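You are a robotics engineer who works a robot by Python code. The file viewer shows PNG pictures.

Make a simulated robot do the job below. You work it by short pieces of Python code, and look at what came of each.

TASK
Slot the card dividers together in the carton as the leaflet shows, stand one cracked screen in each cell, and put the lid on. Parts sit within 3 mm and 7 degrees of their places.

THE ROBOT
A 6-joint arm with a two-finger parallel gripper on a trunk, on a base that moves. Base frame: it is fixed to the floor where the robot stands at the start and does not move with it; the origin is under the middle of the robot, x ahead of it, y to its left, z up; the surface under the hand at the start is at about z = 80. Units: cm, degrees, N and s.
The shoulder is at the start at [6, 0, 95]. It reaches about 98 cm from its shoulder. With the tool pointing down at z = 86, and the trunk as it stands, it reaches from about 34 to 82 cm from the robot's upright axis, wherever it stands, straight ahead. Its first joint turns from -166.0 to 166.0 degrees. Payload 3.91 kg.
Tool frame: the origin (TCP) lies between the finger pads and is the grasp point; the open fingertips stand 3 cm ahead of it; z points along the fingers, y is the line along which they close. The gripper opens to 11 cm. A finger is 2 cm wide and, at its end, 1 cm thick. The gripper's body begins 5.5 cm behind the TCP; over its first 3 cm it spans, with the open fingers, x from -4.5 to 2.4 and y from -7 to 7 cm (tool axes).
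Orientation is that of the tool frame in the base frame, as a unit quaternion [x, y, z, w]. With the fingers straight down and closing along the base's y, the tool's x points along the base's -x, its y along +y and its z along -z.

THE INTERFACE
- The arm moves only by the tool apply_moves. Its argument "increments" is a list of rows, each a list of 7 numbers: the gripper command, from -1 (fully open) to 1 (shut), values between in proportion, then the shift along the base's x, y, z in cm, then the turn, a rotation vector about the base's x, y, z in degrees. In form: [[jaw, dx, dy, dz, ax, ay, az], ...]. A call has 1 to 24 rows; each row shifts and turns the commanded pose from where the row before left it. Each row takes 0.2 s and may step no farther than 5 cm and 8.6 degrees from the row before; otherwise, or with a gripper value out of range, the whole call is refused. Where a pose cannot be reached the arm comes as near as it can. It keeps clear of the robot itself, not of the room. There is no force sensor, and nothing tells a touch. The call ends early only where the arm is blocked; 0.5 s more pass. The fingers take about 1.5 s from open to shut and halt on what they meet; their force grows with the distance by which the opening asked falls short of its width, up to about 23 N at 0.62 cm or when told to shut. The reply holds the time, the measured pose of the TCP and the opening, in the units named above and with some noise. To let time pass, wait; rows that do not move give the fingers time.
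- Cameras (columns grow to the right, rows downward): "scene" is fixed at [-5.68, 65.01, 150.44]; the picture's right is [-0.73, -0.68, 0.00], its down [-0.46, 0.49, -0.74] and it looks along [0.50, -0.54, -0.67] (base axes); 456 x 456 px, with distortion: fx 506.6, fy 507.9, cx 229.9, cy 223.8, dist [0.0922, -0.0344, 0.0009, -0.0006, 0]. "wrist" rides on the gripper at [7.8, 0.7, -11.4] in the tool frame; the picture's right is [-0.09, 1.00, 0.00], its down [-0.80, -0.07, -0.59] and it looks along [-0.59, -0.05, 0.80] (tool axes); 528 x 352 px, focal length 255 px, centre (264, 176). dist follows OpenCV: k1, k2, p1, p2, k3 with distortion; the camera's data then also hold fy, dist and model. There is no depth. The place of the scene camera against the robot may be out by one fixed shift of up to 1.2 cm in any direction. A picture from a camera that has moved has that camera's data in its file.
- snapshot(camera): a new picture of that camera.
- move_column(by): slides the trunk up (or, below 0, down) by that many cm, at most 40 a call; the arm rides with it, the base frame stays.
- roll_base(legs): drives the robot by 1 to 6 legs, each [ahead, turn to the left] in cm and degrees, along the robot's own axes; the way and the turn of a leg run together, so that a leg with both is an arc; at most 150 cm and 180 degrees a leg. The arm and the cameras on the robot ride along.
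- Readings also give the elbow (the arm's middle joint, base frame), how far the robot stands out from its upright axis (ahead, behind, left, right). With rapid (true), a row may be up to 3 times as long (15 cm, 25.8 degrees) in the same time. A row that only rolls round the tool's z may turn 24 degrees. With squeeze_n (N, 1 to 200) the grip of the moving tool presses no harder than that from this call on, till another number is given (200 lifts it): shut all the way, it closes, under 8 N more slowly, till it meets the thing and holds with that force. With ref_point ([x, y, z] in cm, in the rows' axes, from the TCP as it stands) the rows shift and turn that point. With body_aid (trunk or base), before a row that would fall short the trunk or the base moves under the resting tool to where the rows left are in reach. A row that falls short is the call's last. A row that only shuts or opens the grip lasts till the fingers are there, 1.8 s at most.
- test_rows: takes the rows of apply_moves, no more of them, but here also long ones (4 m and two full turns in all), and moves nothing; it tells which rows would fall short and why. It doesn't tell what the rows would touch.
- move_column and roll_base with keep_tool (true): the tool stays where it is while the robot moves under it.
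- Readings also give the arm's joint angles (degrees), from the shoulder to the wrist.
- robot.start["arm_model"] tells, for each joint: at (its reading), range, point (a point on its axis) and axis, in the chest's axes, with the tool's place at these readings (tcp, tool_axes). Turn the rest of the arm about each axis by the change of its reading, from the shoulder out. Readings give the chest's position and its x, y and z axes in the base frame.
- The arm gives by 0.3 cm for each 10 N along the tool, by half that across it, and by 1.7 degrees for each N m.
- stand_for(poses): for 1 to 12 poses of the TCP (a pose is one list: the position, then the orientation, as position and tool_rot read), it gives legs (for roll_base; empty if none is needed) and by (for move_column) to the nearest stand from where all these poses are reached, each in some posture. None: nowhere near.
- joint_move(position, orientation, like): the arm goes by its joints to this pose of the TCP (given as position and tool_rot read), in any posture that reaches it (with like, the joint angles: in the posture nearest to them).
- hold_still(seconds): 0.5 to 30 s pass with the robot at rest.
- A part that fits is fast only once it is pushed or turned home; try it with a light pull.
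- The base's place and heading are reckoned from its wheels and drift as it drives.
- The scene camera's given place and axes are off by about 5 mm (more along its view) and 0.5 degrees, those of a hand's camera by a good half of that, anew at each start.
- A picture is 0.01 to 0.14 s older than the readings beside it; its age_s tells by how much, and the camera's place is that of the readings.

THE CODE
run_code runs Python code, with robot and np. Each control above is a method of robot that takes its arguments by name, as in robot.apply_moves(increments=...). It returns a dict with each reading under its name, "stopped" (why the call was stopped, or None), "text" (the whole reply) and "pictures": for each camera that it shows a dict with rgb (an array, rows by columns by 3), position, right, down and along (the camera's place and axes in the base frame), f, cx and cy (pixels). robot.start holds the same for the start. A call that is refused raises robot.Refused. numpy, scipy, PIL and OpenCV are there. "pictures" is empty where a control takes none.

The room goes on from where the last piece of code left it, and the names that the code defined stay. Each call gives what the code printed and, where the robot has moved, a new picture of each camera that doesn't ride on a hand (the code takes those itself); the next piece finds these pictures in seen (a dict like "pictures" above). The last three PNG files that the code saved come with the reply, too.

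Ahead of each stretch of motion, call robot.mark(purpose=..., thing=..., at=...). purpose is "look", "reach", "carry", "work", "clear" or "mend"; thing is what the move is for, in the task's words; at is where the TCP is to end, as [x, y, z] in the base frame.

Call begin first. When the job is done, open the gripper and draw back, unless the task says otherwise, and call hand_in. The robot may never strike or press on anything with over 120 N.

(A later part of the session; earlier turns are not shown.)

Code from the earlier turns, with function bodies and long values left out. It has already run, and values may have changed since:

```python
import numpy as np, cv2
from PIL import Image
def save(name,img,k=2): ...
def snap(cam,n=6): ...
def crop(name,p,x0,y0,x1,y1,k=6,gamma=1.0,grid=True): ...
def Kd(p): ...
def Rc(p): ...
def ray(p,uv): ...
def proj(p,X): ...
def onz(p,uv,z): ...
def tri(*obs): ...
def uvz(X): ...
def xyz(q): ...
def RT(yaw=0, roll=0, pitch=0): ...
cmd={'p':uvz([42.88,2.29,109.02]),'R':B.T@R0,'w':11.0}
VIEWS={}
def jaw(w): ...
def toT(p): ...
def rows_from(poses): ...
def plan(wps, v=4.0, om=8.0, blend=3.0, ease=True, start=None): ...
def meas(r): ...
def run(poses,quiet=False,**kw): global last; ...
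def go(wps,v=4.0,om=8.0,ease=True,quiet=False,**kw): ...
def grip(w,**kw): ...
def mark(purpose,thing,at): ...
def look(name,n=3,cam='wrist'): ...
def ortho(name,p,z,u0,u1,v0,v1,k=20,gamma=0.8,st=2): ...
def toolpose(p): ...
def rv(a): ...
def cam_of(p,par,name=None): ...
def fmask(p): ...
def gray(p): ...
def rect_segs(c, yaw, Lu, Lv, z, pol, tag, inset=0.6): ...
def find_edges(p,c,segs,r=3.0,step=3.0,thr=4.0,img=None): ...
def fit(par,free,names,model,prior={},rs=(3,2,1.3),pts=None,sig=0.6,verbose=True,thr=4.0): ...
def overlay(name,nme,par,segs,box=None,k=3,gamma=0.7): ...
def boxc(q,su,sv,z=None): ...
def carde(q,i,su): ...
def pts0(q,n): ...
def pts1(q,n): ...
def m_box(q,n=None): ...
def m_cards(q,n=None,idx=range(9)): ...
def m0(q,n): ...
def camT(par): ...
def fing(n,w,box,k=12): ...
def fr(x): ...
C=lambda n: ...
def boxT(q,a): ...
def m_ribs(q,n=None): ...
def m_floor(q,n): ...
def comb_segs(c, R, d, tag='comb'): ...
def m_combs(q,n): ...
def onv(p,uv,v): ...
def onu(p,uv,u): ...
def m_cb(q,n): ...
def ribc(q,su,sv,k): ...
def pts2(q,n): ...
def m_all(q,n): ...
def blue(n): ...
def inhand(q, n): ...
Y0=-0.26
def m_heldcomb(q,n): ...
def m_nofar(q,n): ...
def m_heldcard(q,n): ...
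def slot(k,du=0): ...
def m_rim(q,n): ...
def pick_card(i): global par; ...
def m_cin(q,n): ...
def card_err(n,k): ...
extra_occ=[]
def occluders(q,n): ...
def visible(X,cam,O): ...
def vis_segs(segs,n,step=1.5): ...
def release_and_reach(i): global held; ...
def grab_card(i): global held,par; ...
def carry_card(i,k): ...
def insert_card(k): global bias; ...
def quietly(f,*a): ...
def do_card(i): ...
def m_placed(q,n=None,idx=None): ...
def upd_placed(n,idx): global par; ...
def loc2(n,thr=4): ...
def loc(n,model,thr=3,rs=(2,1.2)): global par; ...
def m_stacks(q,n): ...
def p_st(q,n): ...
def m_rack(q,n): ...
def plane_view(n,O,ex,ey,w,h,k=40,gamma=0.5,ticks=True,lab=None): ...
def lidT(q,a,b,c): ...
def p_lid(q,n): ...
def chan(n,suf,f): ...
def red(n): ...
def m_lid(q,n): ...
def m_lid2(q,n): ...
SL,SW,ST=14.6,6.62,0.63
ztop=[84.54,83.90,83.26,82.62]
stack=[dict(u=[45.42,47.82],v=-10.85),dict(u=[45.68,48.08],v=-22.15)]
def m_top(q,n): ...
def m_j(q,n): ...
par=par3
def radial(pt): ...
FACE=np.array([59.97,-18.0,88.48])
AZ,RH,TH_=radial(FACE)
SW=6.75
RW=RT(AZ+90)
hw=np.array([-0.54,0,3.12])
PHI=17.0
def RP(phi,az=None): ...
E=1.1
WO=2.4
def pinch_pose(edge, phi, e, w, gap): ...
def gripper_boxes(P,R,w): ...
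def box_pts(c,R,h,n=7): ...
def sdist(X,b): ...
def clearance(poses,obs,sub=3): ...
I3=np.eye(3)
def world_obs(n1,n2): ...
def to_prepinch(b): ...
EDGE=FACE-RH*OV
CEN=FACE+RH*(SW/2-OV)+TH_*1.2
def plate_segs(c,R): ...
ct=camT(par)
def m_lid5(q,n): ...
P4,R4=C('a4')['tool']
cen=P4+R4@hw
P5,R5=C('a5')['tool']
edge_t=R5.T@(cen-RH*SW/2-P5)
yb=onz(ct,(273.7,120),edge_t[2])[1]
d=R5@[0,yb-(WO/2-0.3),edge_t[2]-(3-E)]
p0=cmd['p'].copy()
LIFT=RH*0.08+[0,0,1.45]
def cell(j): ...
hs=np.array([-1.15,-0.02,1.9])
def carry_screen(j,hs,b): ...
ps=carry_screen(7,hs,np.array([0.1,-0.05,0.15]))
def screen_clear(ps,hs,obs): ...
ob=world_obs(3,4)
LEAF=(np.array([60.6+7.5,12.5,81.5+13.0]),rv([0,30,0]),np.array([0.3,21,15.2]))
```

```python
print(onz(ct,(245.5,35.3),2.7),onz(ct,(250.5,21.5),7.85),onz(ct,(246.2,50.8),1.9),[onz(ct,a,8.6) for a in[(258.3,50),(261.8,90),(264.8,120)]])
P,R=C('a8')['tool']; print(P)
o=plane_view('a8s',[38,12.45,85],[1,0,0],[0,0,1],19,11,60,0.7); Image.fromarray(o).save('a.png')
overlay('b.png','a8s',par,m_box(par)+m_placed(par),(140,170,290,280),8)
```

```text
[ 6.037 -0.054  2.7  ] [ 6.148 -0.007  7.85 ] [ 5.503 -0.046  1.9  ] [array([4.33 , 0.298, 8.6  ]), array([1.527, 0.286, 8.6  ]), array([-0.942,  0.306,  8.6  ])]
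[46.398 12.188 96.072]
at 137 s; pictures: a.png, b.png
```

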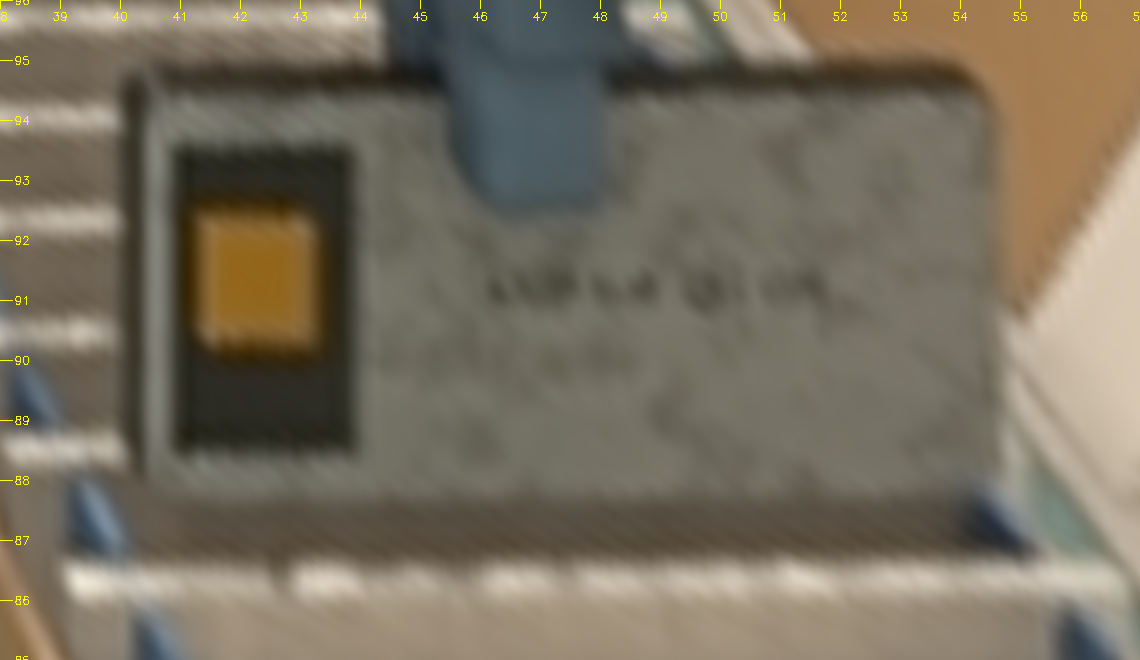

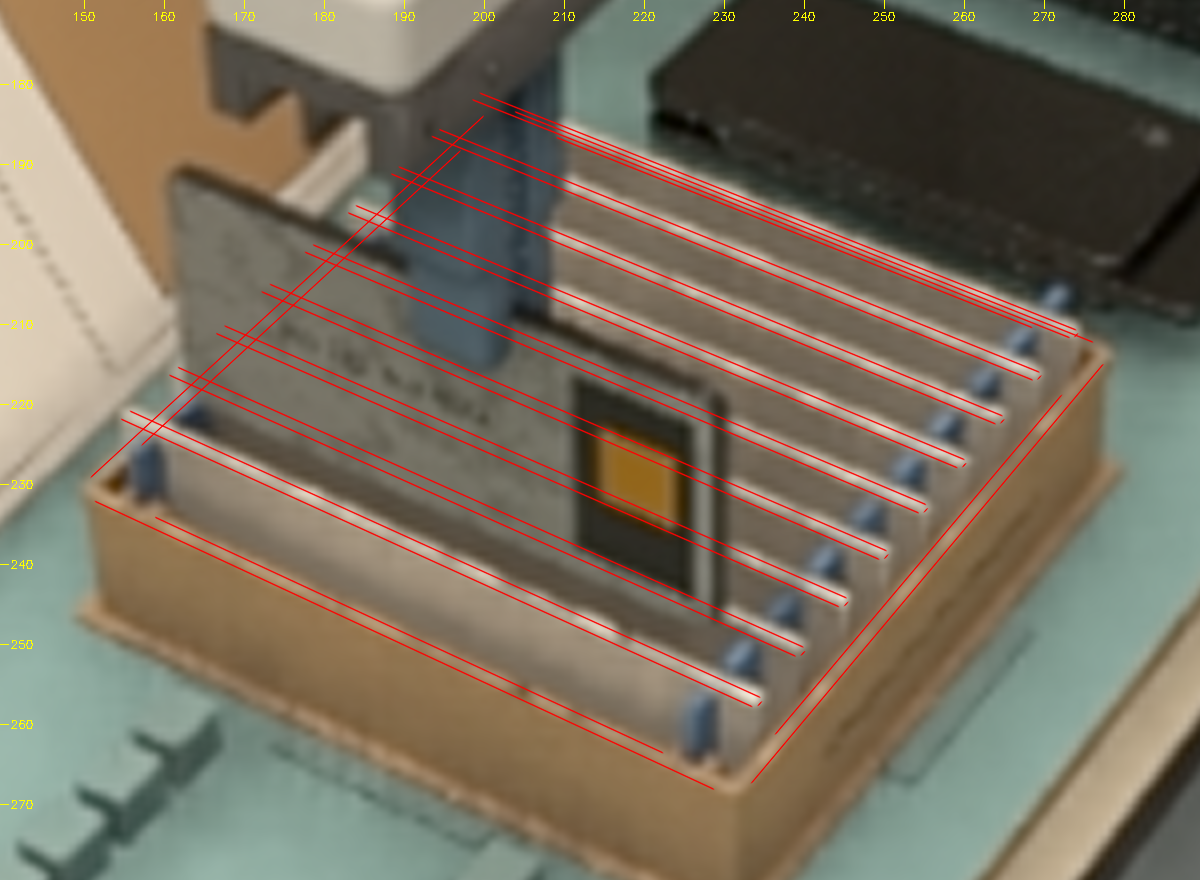

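```python
SL=14.45; hs=np.array([6.1-SL/2,-0.02,1.75])
bot=P+R@(hs+[0,0,SW]); d=cell(7)-bot; print(bot,d)
p0=cmd['p']+[d[0],d[1],0]; z=bot[2]-81.53
Rn=rv([0,0.2,0.15])@cmd['R']
go([(p0+[0,0,-0.8],Rn,None,0.6),(p0+[0,0,-z+0.6],None,None,1.2),(p0+[0,0,-z],None,None,0.4)])
look('a9'); look('a9s',4,'scene'); P,R=loc2('a9'); print(P,P+R@(hs+[0,0,SW]),cell(7))
crop('a.png',VIEWS['a9'],190,0,330,160,7,0.6); crop('b.png',VIEWS['a9s'],130,170,270,280,8,0.6)
```

```text
[47.569 12.154 87.578] [ -0.033  -0.044 -87.578]
t 139.3 at [46.431 12.271 90.12 ] err [0.178 0.13  0.168] rot err [-0.217 -0.064 -0.271] w 0.57 J [-29.3, 13.5, 0.0, 119.2, -0.2, 47.5, 18.7]
{'a9': (1086, 0.11)}
a9 true-cmd [0.166 0.085 0.171] [-0.256 -0.107 -0.378] delta [-0.007  0.042 -0.01  -0.008  0.019 -0.046]
[46.419 12.225 90.123] [47.53  12.159 81.622] [47.536 12.11   0.   ]
at 139 s; pictures: scene, a.png, b.png
```

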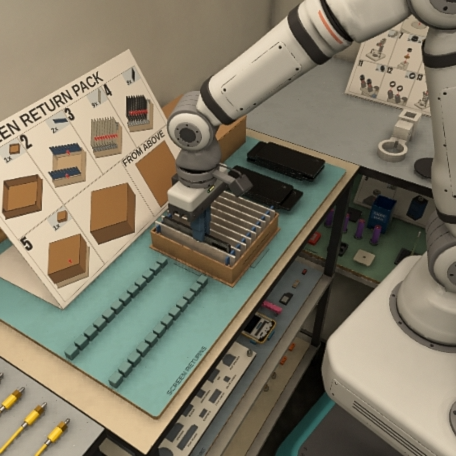

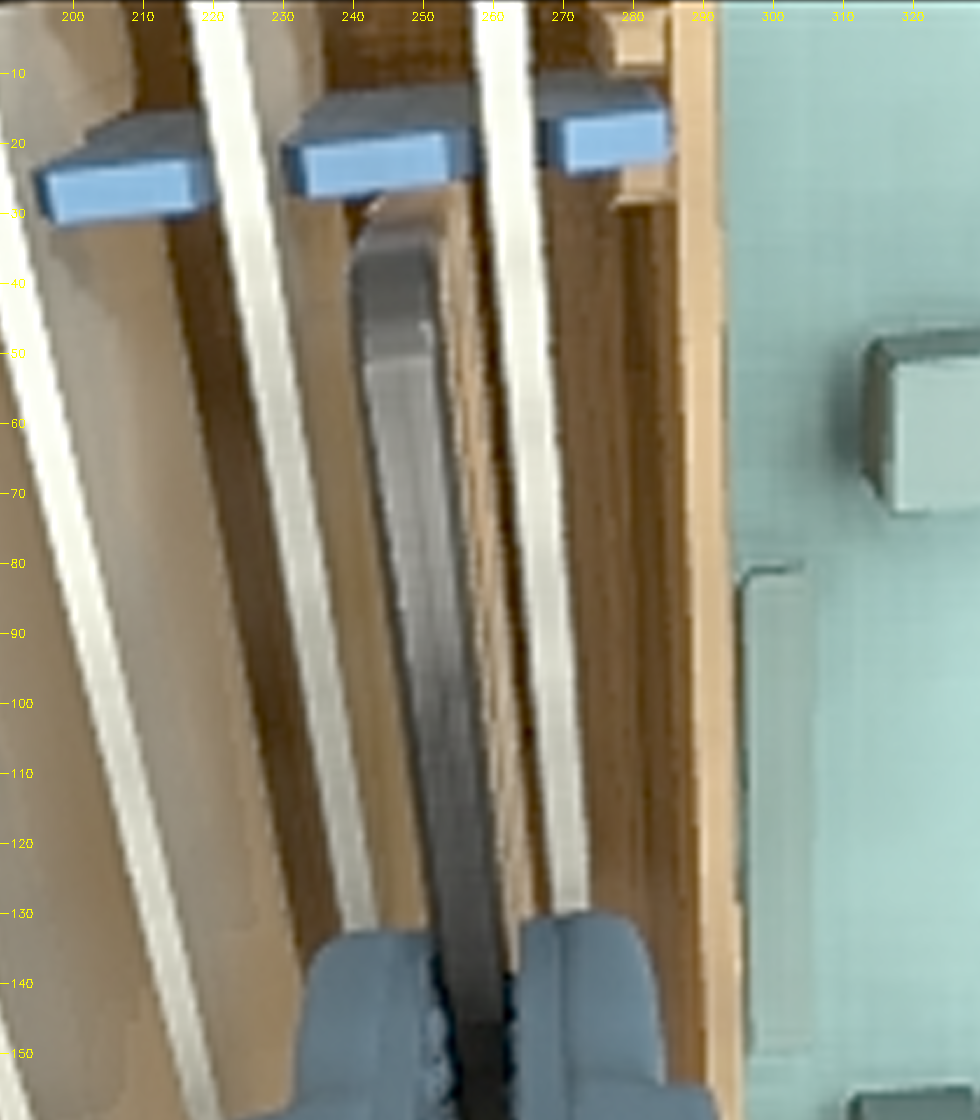

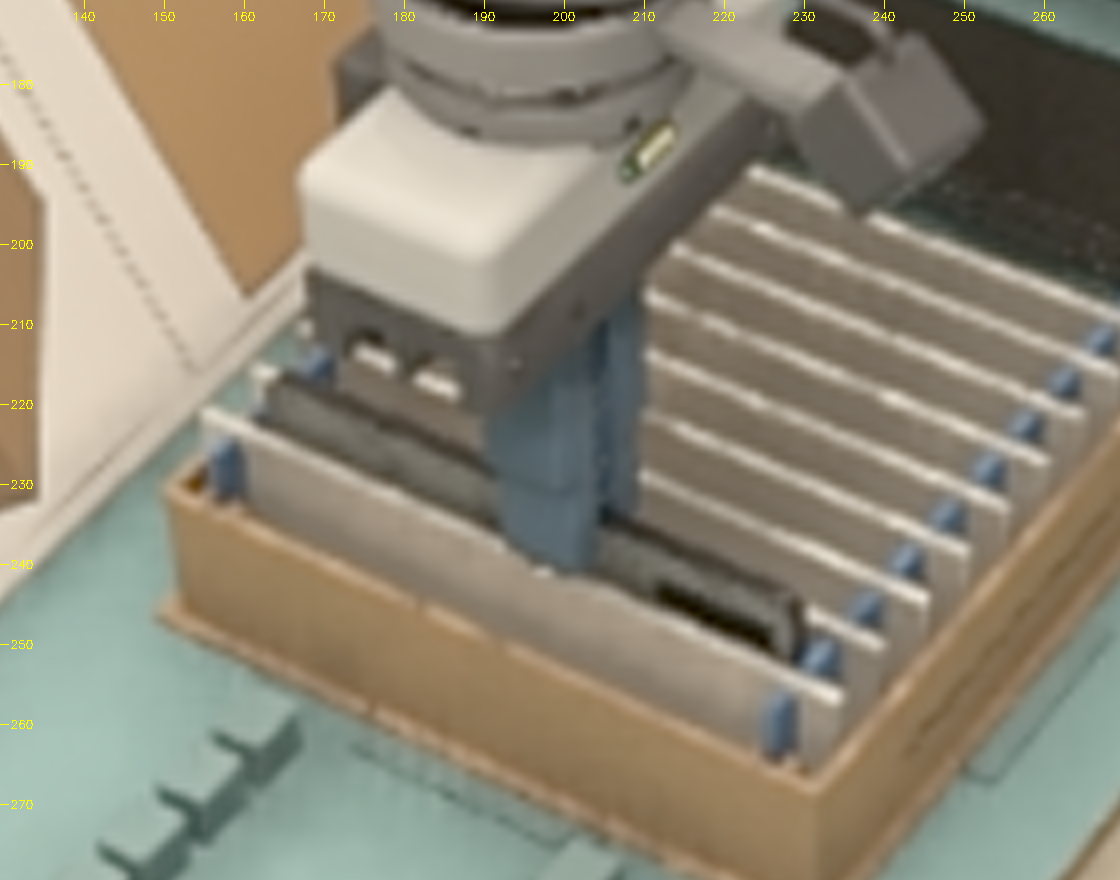

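```python
go([(cmd['p']+[0,-0.04,-0.22],None,None,0.4)])
look('a10'); P,R=loc2('a10'); print(P,P+R@(hs+[0,0,SW]),cell(7))
mark('clear','cracked screen',cmd['p']+[0,0,3])
grip(0.85)
look('a11'); P,R=loc2('a11'); print(P)
Image.fromarray(np.hstack([crop(None,VIEWS[n],220,5,290,150,7,0.6) for n in('a10','a11')])).save('c.png')
```

```text
t 140.0 at [46.434 12.076 90.03 ] err [ 0.181 -0.024  0.298] rot err [-0.114 -0.189 -0.158] w 0.57 J [-29.2, 13.5, 0.0, 119.4, -0.1, 47.2, 18.5]
{'a10': (1092, 0.12)}
a10 true-cmd [0.209 0.067 0.316] [-0.099 -0.267 -0.325] delta [ 0.045  0.104 -0.081 -0.007  0.012 -0.062]
[46.461 12.167 90.048] [47.596 12.125 81.55 ] [47.536 12.11   0.   ]
t 140.8 at [46.473 12.069 89.92 ] err [ 0.22  -0.032  0.188] rot err [-0.114 -0.189 -0.386] w 0.77 J [-29.2, 13.6, 0.0, 119.5, -0.2, 47.0, 18.6]
{'a11': (1076, 0.12)}
a11 true-cmd [0.17  0.056 0.165] [-0.134 -0.235 -0.395] delta [-0.001  0.103 -0.088 -0.012  0.007 -0.048]
[46.422 12.157 89.897]
at 141 s; pictures: scene, c.png
```

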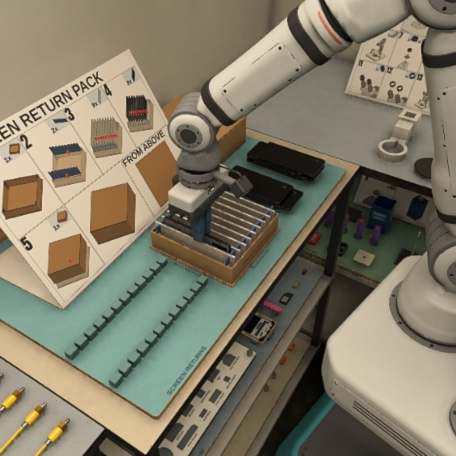

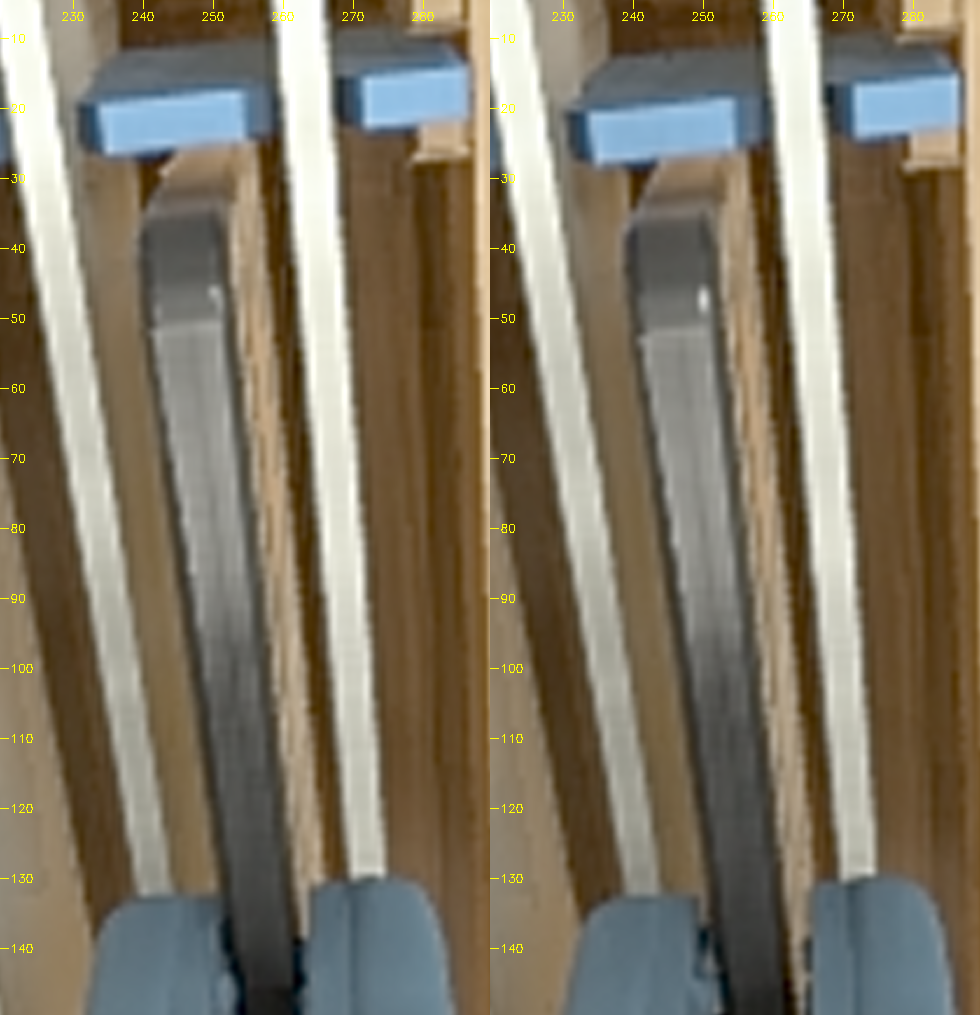

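```python
held=None; standing=[7]
def upd_occ():
    extra_occ[:]=[(cell(j)+[0,0,84.9],I3,np.array([7.3,.4,3.4])) for j in standing]
upd_occ()
def top_of(i):
    s=stack[i//4]; l=i%4; return np.array([s['u'][l%2],s['v'],ztop[l]])
def reach_stack(i):
    p0=cmd['p'].copy(); c=top_of(i); pt=c+[-0.6,0,2.52]-[0.15,-0.03,0.2]
    go([(p0+[0,0,2.3],None,None,0.9)],quiet=True)
    look('up%d'%i,2)
    mark('reach','cracked screen',c+[-0.6,0,2.52])
    go([(p0+[0,-1.0,3.6],None,None,2.0),(np.r_[pt[:2],93.3]+[0,2.5,0],RT(Y0),8.0),(pt+[0,0,1.3],None,None,2.5)],quiet=True)
reach_stack(1)
look('b0'); look('b0s',4,'scene'); P,R=loc2('b0')
crop('a.png',VIEWS['up1'],190,0,330,160,6,0.6); crop('b.png',VIEWS['b0s'],130,170,270,280,8,0.6)
overlay('c.png','b0',par,loc2.segs+rect_segs(top_of(1),-.25,SL,SW,ztop[1]-.05,1,'s'),(100,0,528,240),3,0.5)
```

```text
{'b0': (425, 0.17)}
b0 true-cmd [ 0.154 -0.018  0.391] [ 0.104  0.033 -0.135] delta [-0.009  0.128  0.104 -0.016  0.025 -0.039]
at 144 s; pictures: scene, a.png, b.png, c.png
```

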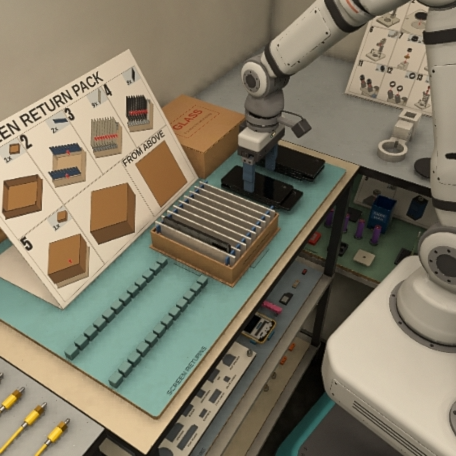

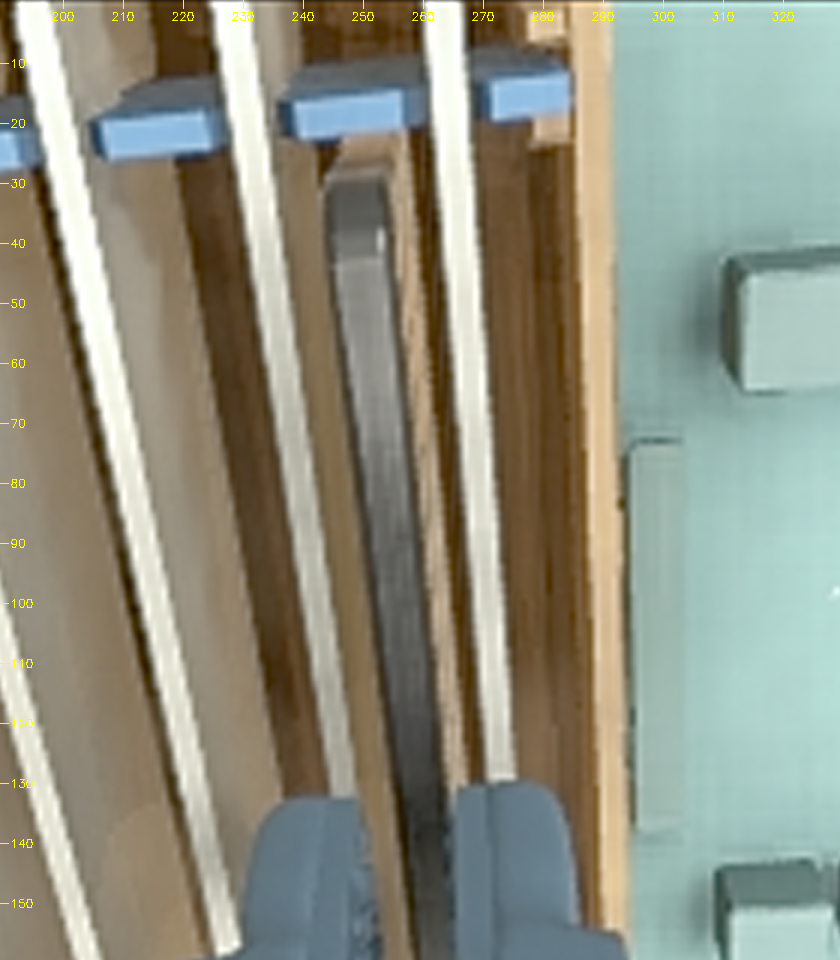

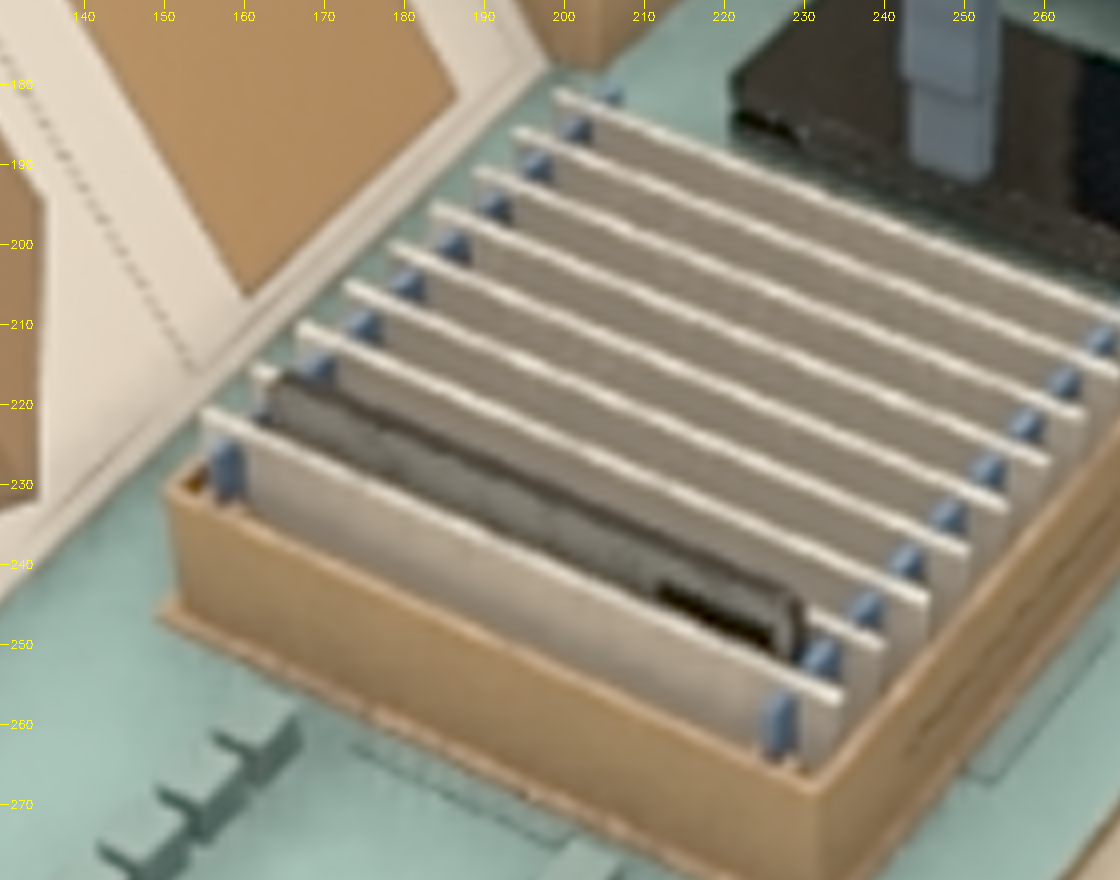

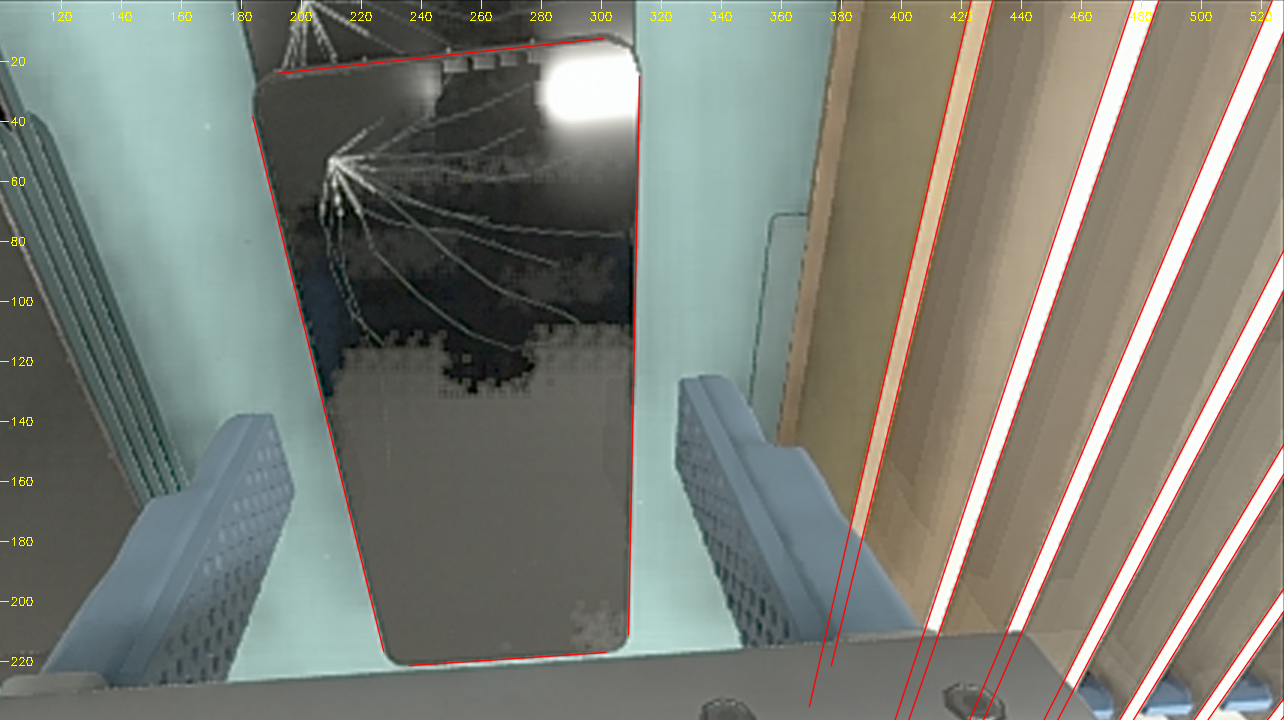

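```python
def loc_stack(n,i):
    par['d_'+n]=np.zeros(6)
    segs=vis_segs([s for s in m_box(par) if not s[0].endswith('far')]+m_placed(par,idx=range(4)),n)
    segs+=[a for a in rect_segs(top_of(i),-.25,SL,SW,ztop[i%4]-.05,-1,'s',1.0) if a[0] in('sright','sleft')]
    loc2.segs=segs
    return loc(n,lambda q,_:segs,thr=4,rs=(3.5,2,1.2))
def pick_screen(i,n0=None):
    global hw
    n=n0 or 'sa%d'%i
    if not n0: look(n,2)
    P,R=loc_stack(n,i); c=top_of(i); pt=c+[-0.6,0,2.52]
    go([(cmd['p']+pt-P+[0,0,0.05],None,None,0.9)],quiet=True)
    n='sb%d'%i; look(n,2); P,R=loc_stack(n,i); print('grip at',P-pt)
    if abs(P[2]-pt[2])>0.11:
        go([(cmd['p']+(pt-P)*[0,0,1],None,None,0.5)],quiet=True); look(n,2); P,R=loc_stack(n,i); print('grip at',P-pt)
    assert abs(P[2]-pt[2])<0.13 and np.abs(P-pt).max()<0.4
    grip(0.0,squeeze_n=14,quiet=True); print('w',last['width']); assert 6.5<last['width']<6.9
    hw=np.array([-(c[0]-P[0]),0,P[2]-(c[2]-ST)]); print('hw',hw)
def to_lid(i):
    global cen
    p0=cmd['p'].copy(); pt=CEN+[0,0,0.02]-RW@hw-[0.12,-0.1,0.2]
    mark('carry','cracked screen',CEN-RW@hw)
    w1=p0+[0.3,0,1.8]; w2=np.array([p0[0]+1.5,p0[1]+np.sign(-17.8-p0[1])*0.7,92.6])
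    go([(w1,None,None,1.2),(w2,RT(8),None,2.8),(pt+[-1,0,1.8],RW),(pt+[0,0,0.5],None,None,1.2),(pt+[0,0,-0.05],None,None,0.5)],quiet=True)
    n='sc%d'%i; look(n,2); par['d_'+n]=np.zeros(6); P,R=C(n)['tool']; cen=P+R@hw; print('set down at',cen-CEN,'w',last['width'])
    assert cen[2]-CEN[2]<0.2 and 6.5<last['width']<6.9
    mark('clear','cracked screen',cmd['p']+[0,0,1]); grip(8.0,quiet=True)
PIN=np.array([56.402,-16.821,89.552]); CEN1=np.array([61.639,-17.232,0])
def pinch(i):
    Rp=RP(PHI); dc=RH*((cen-CEN1)@RH); pin=PIN+dc+Rp@[0,0.08,-0.12]
    mark('reach','cracked screen',pin)
    p0=cmd['p'].copy(); b=np.array([0.1,-0.1,0.15]); inpl=lambda p:p-TH_*((p-FACE)@TH_)
    w1=inpl(p0+b)+[0,0,1.5]-RH*0.5; w2=EDGE-RH*1.2+[0,0,1.7]-3*RP(52)[:,2]
    go([(p0+[0,0,1.0],None,None,1.5),(w1-b,RP(86),7.5,2),(w2-b,RP(52),5.0),(pin-Rp[:,2]*2.1,Rp,WO)],quiet=True)
    n='sd%d'%i; look(n,2); print('J',last['joint angles'])
    a,b_=VIEWS[n]['rgb'][10:200,215:285].mean(2),VIEWS['a5']['rgb'][10:200,215:285].mean(2)
    r=cv2.matchTemplate(a.astype(np.float32),b_[20:110,12:-8].astype(np.float32),cv2.TM_CCOEFF_NORMED); iy,ix=np.unravel_index(r.argmax(),r.shape); print('edge match',r.max(),ix-12,iy-20)
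    assert r.max()>0.8 and -7<=ix-12<=1 and abs(last['joint angles'][4])<10
    go([(pin,None,None,0.8)],quiet=True)
    p0=cmd['p'].copy(); L=RH*0.08+[0,0,1.6]
    mark('reach','cracked screen',p0+L)
    run([(p0+L*0.35,Rp,WO),(p0+L*0.75,Rp,WO),(p0+L,Rp,WO),(p0+L,Rp,0.0)],squeeze_n=16,quiet=True); print('w',last['width'])
    assert 0.45<last['width']<0.7
pick_screen(1,'b0'); to_lid(1); pinch(1)
hs=np.array([-1.13,-0.02,1.87]); run(carry_screen(6,hs,np.array([0.12,0.0,0.1])))
look('b8'); look('b8s',4,'scene'); par['hand']=np.r_[hs,0,0,0]; held=(7.4,.4,3.4); loc2('b8')
crop('a.png',VIEWS['b8'],190,0,330,160,7,0.6); Image.fromarray(plane_view('b8s',[38,C('b8')['tool'][0][1]+0.29,85],[1,0,0],[0,0,1],19,11,50,0.7)).save('b.png')
```

```text
{'b0': (525, 0.16)}
b0 true-cmd [ 0.152 -0.028  0.407] [ 0.09   0.039 -0.131] delta [-0.011  0.119  0.119 -0.03   0.032 -0.035]
{'sb1': (411, 0.16)}
sb1 true-cmd [0.042 0.027 0.459] [ 0.09   0.021 -0.165] delta [-0.01   0.06   0.023 -0.031  0.028 -0.044]
grip at [-0.11   0.055  0.102]
w 6.73
hw [-0.71   0.     3.252]
set down at [0.119 0.138 0.151] w 0.01
Traceback (most recent call last):
  File "code64", line 45, in <module>
    pick_screen(1,'b0'); to_lid(1); pinch(1)
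                         ~~~~~~^^^
  File "code64", line 27, in to_lid
    assert cen[2]-CEN[2]<0.2 and 6.5<last['width']<6.9
           ^^^^^^^^^^^^^^^^^^^^^^^^^^^^^^^^^^^^^^^^^^^
AssertionError
at 150 s; pictures: scene
```

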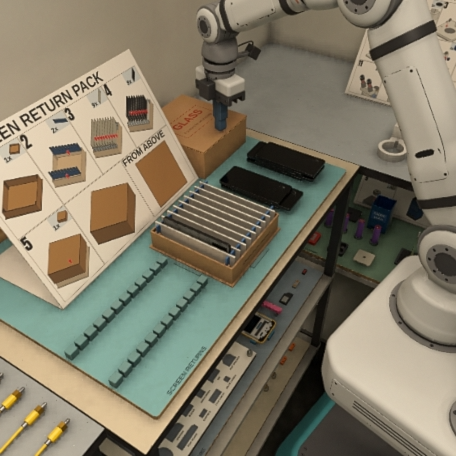

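```python
look('m0',3); look('m0s',6,'scene')
Image.fromarray(np.vstack([crop(None,VIEWS[n],210,130,330,220,8,0.5) for n in('a5s','m0s')])).save('a.png')
overlay('b.png','m0',par,rect_segs(top_of(1),-.25,SL,SW,ztop[1]-.05,1,'s'),(200,0,528,240),4,0.5)
```

```text
at 150 s; pictures: a.png, b.png
```

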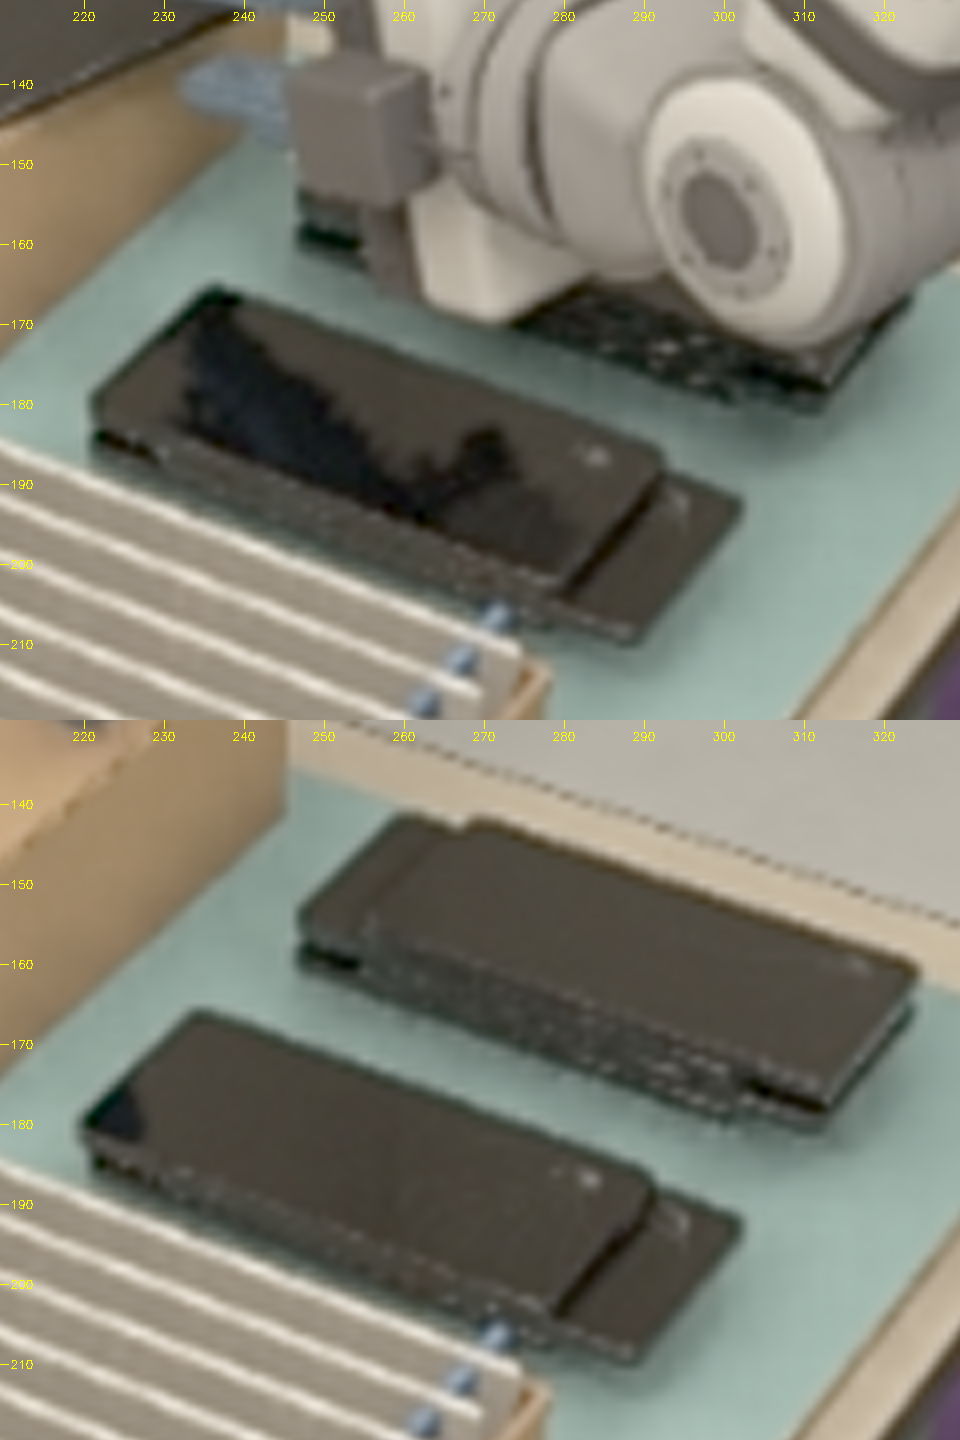

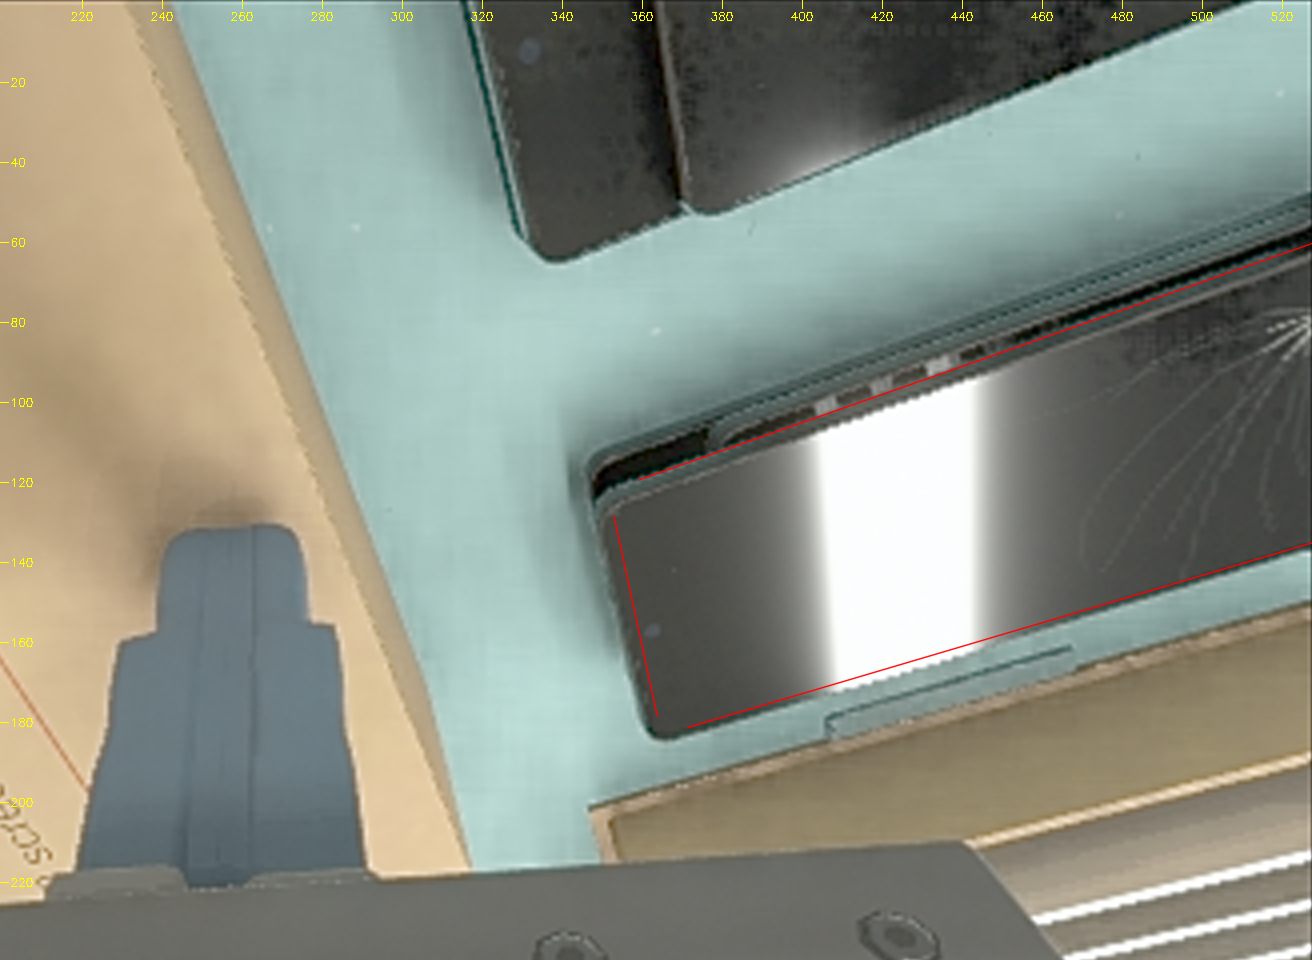

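```python
c=top_of(1)+[0.15,0.4,0]; pt=c+[-0.6,0,2.44]-[0.1,0,0.35]; p0=cmd['p'].copy()
mark('mend','cracked screen',c+[-0.6,0,2.44])
go([(p0+[0,0,1.5],None,None,1.5),(np.r_[pt[:2]+[3,-1.5],93.0],RT(10),8.2),(pt+[0,0,3.5],RT(Y0),None,2.5),(pt+[0,0,1.3],None,None,2.0)])
def loc_land(n):
    par['d_'+n]=np.zeros(6)
    segs=vis_segs([s for s in m_box(par) if not s[0].endswith('far')]+m_placed(par,idx=range(4)),n); loc2.segs=segs
    return loc(n,lambda q,_:segs,thr=4,rs=(3.5,2,1.2))
def fit_top(n,c,sides=('sleft','sfar')):
    global par
    par['t3']=np.array([c[0],c[1],-.25]); pr={'t3':(par['t3'].copy(),np.array([.3,.3,1.5]))}
    f=lambda q,_:[a for a in rect_segs(q['t3'],q['t3'][2],SL,SW,c[2]-.05,-1,'s',1.0) if a[0] in sides]
    par=fit(par,['t3'],[n],f,pr,rs=(6,2.5,1.2),thr=8); return par['t3'].copy()
look('m1',2); P,R=loc_land('m1'); t3=fit_top('m1',c); print(P,t3)
overlay('c.png','m1',par,loc2.segs+rect_segs(t3,t3[2],SL,SW,ztop[1]-.05,1,'s'),(100,0,528,240),3,0.5)
```

```text
t 153.2 at [ 47.357 -10.433  87.55 ] err [ 0.087 -0.043  0.26 ] rot err [ 0.     0.    -0.057] w 8.19 J [1.6, 15.5, 0.0, 121.2, -0.1, 43.3, -12.2]
{'m1': (425, 0.19)}
m1 true-cmd [-0.01  -0.036  0.399] [-0.072 -0.014 -0.174] delta [-0.011  0.071  0.035 -0.033  0.028 -0.059]
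{'m1': (49, 0.14)}
[ 47.26  -10.426  87.689] [ 47.97  -10.489   0.084]
at 153 s; pictures: scene, c.png
```

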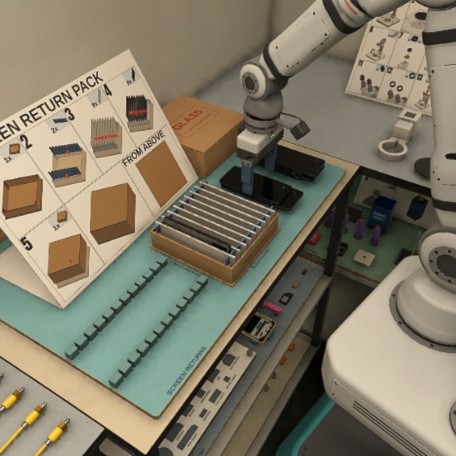

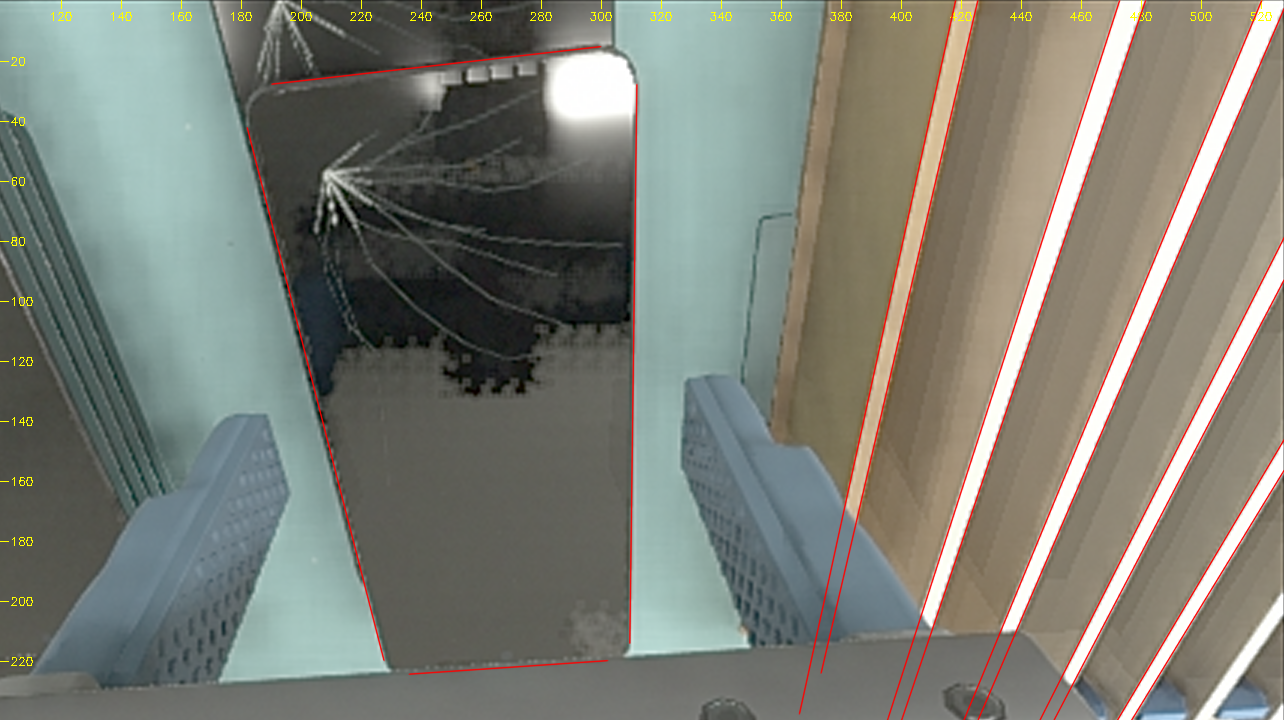

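```python
def grip_width(i,c,P,yaw=Y0):
    global hw
    pt=c+[-0.2,0,2.43]
    go([(cmd['p']+pt-P,RT(yaw+0.1),None,0.9)],quiet=True)
    n='sb%d'%i; look(n,2); P,R=loc_land(n); print('grip at',P-pt)
    for k in range(2):
        if -0.07<P[2]-pt[2]<0.06: break
        go([(cmd['p']+(pt-P)*[0,0,1],None,None,0.5)],quiet=True); look(n,2); P,R=loc_land(n); print('grip at',P-pt)
    assert -0.09<P[2]-pt[2]<0.07 and np.abs(P-pt).max()<0.4
    grip(0.0,squeeze_n=14,quiet=True); w=last['width']; print('w',w); assert 6.5<w<6.9
    hw=np.array([-(c[0]-P[0]),0,P[2]-(c[2]-ST)]); print('hw',hw)
    mark('carry','cracked screen',CEN-RW@hw)
    go([(cmd['p']+[0,0,1.8],None,None,0.9)],quiet=True); print('w',last['width']); assert abs(last['width']-w)<0.12
    look('sl%d'%i,2); look('sl%ds'%i,3,'scene')
grip_width(1,np.array([t3[0],t3[1],ztop[1]]),P,0.0)
Image.fromarray(np.hstack([crop(None,VIEWS[n],160,0,340,230,3.6,0.5) for n in('sb1','sl1')])).save('a.png'); crop('b.png',VIEWS['sl1s'],210,130,330,220,10,0.5)
```

```text
{'sb1': (333, 0.15)}
sb1 true-cmd [ 0.011 -0.02   0.371] [-0.154  0.151 -0.186] delta [-0.01   0.111 -0.037 -0.035  0.055 -0.24 ]
grip at [ 0.021  0.016 -0.028]
w 6.69
hw [-0.179  0.     3.032]
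w 6.68
at 156 s; pictures: scene, a.png, b.png
```

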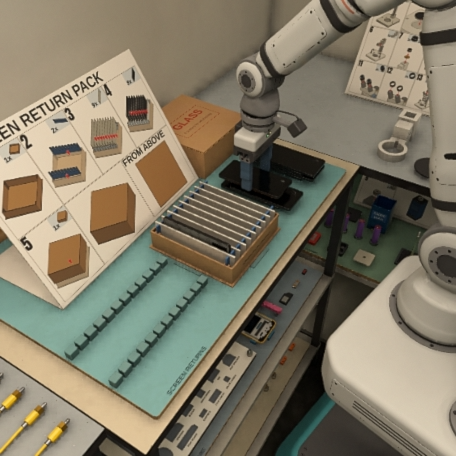

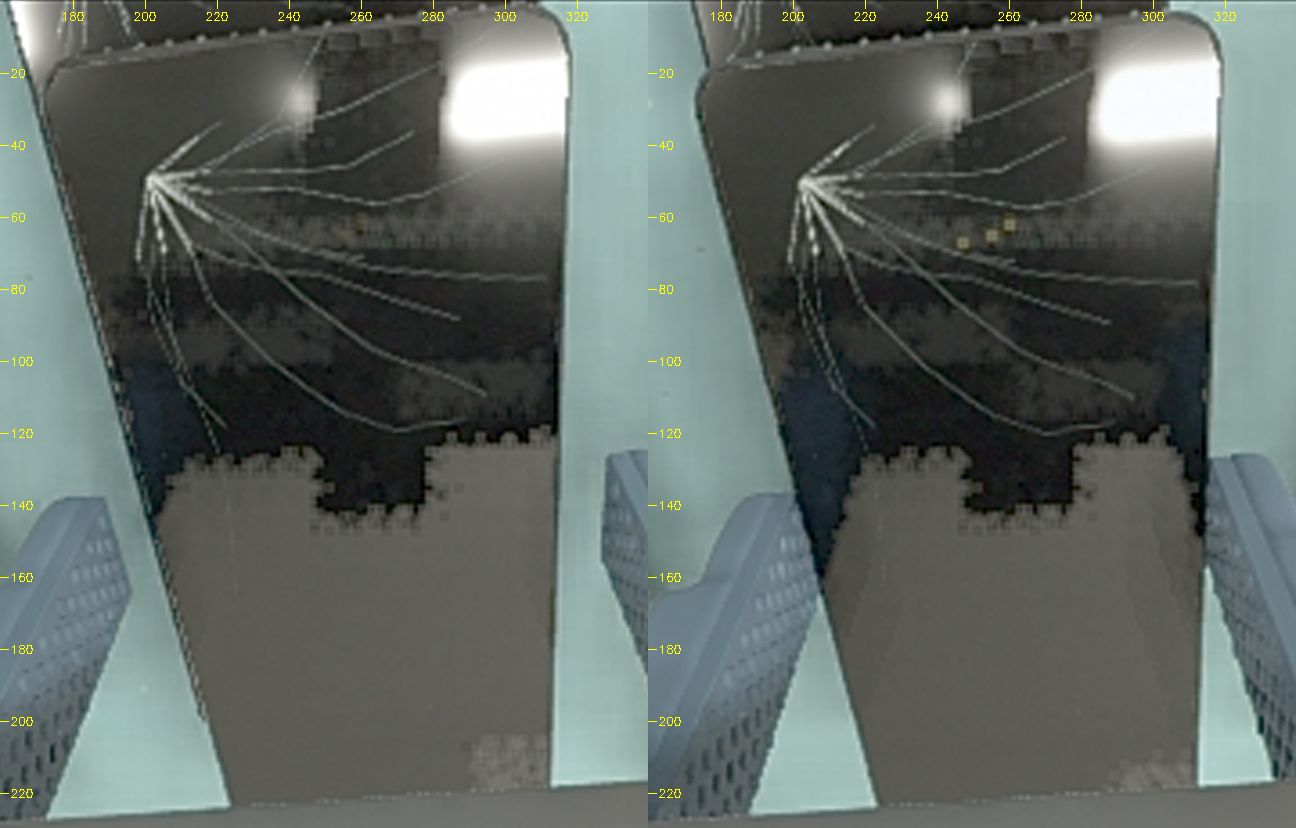

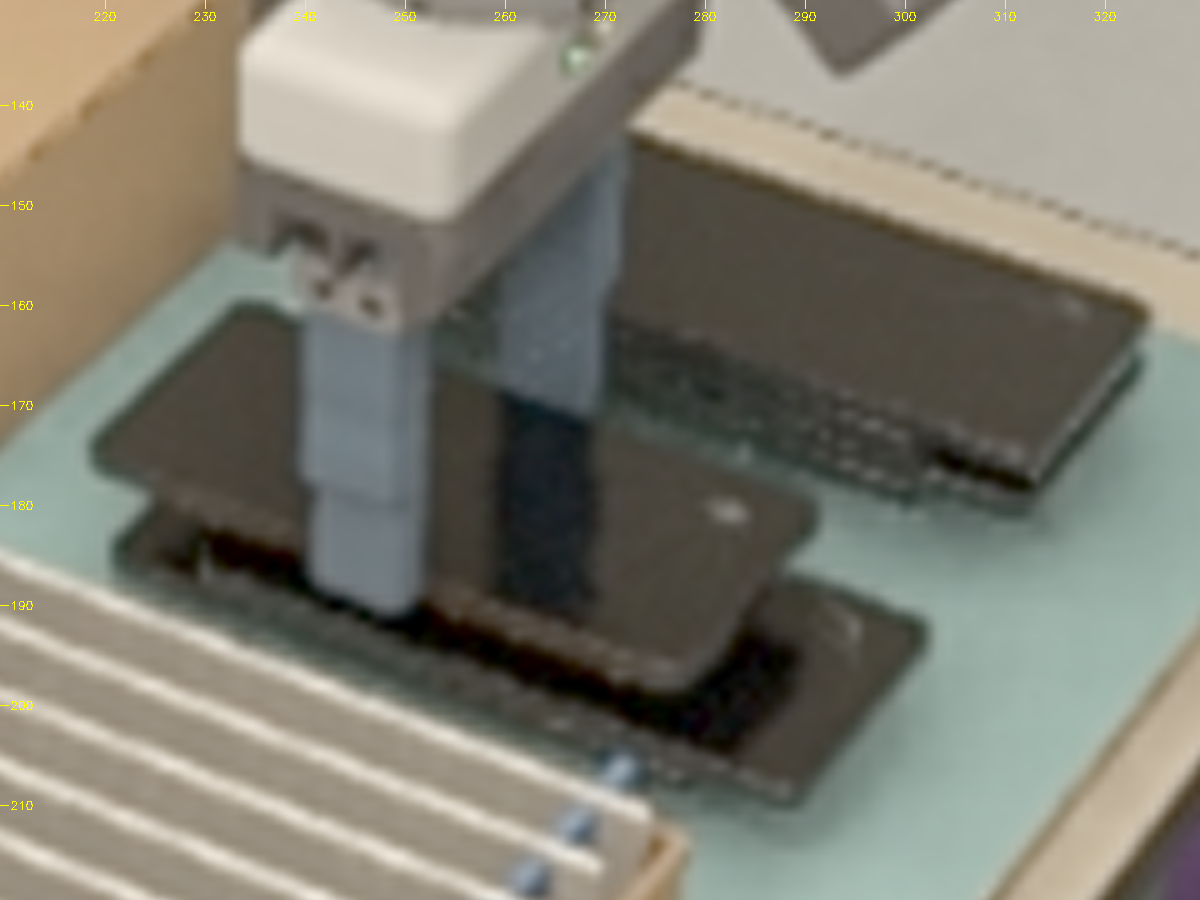

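```python
def to_lid(i):
    global cen
    p0=cmd['p'].copy(); pt=CEN-RW@hw-[0.15,0.0,0.22]; w=last['width']
    w2=np.array([p0[0]+1.5,p0[1]+np.sign(-17.8-p0[1])*0.7,92.4])
    go([(w2,RT(8),None,2.5),(pt+[-1,0,1.8],RW),(pt+[0,0,0.5],None,None,1.2),(pt,None,None,0.5)],om=7.5,quiet=True)
    n='sc%d'%i; look(n,2); par['d_'+n]=np.zeros(6); P,R=C(n)['tool']; cen=P+R@hw; print('set down at',cen-CEN,'w',last['width'])
    assert abs(last['width']-w)<0.12
    if cen[2]-CEN[2]>0.22: go([(cmd['p']-[0,0,cen[2]-CEN[2]-0.1],None,None,0.5)],quiet=True)
    mark('clear','cracked screen',cmd['p']+[0,0,1]); grip(8.0,quiet=True)
to_lid(1); pinch(1)
hs=np.array([-1.13,-0.02,1.87]); run(carry_screen(6,hs,np.array([0.12,0.0,0.1])))
look('b8'); look('b8s',4,'scene'); par['hand']=np.r_[hs,0,0,0]; held=(7.4,.4,3.4); loc2('b8')
crop('a.png',VIEWS['b8'],190,0,330,160,7,0.6); Image.fromarray(plane_view('b8s',[38,C('b8')['tool'][0][1]+0.29,85],[1,0,0],[0,0,1],19,11,50,0.7)).save('b.png'); print(C('b8')['tool'][0])
```

```text
set down at [ 0.019 -0.076  0.192] w 6.68
J [6.2, 20.7, 0.0, 143.5, -0.2, -57.1, -89.9]
edge match 0.98385954 0 1
w 0.59
t 172.0 at [46.305 10.329 96.22 ] err [ 0.025 -0.013  0.2  ] rot err [ 0.137  0.217 -0.35 ] w 0.59 J [-26.9, 7.9, 0.0, 115.8, 0.1, 56.4, 16.1]
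{'b8': (964, 0.1)}
b8 true-cmd [0.086 0.077 0.124] [ 0.069  0.159 -0.298] delta [ 0.064  0.099 -0.088 -0.024  0.008  0.014]
[46.366 10.419 96.144]
at 172 s; pictures: scene, a.png, b.png
```

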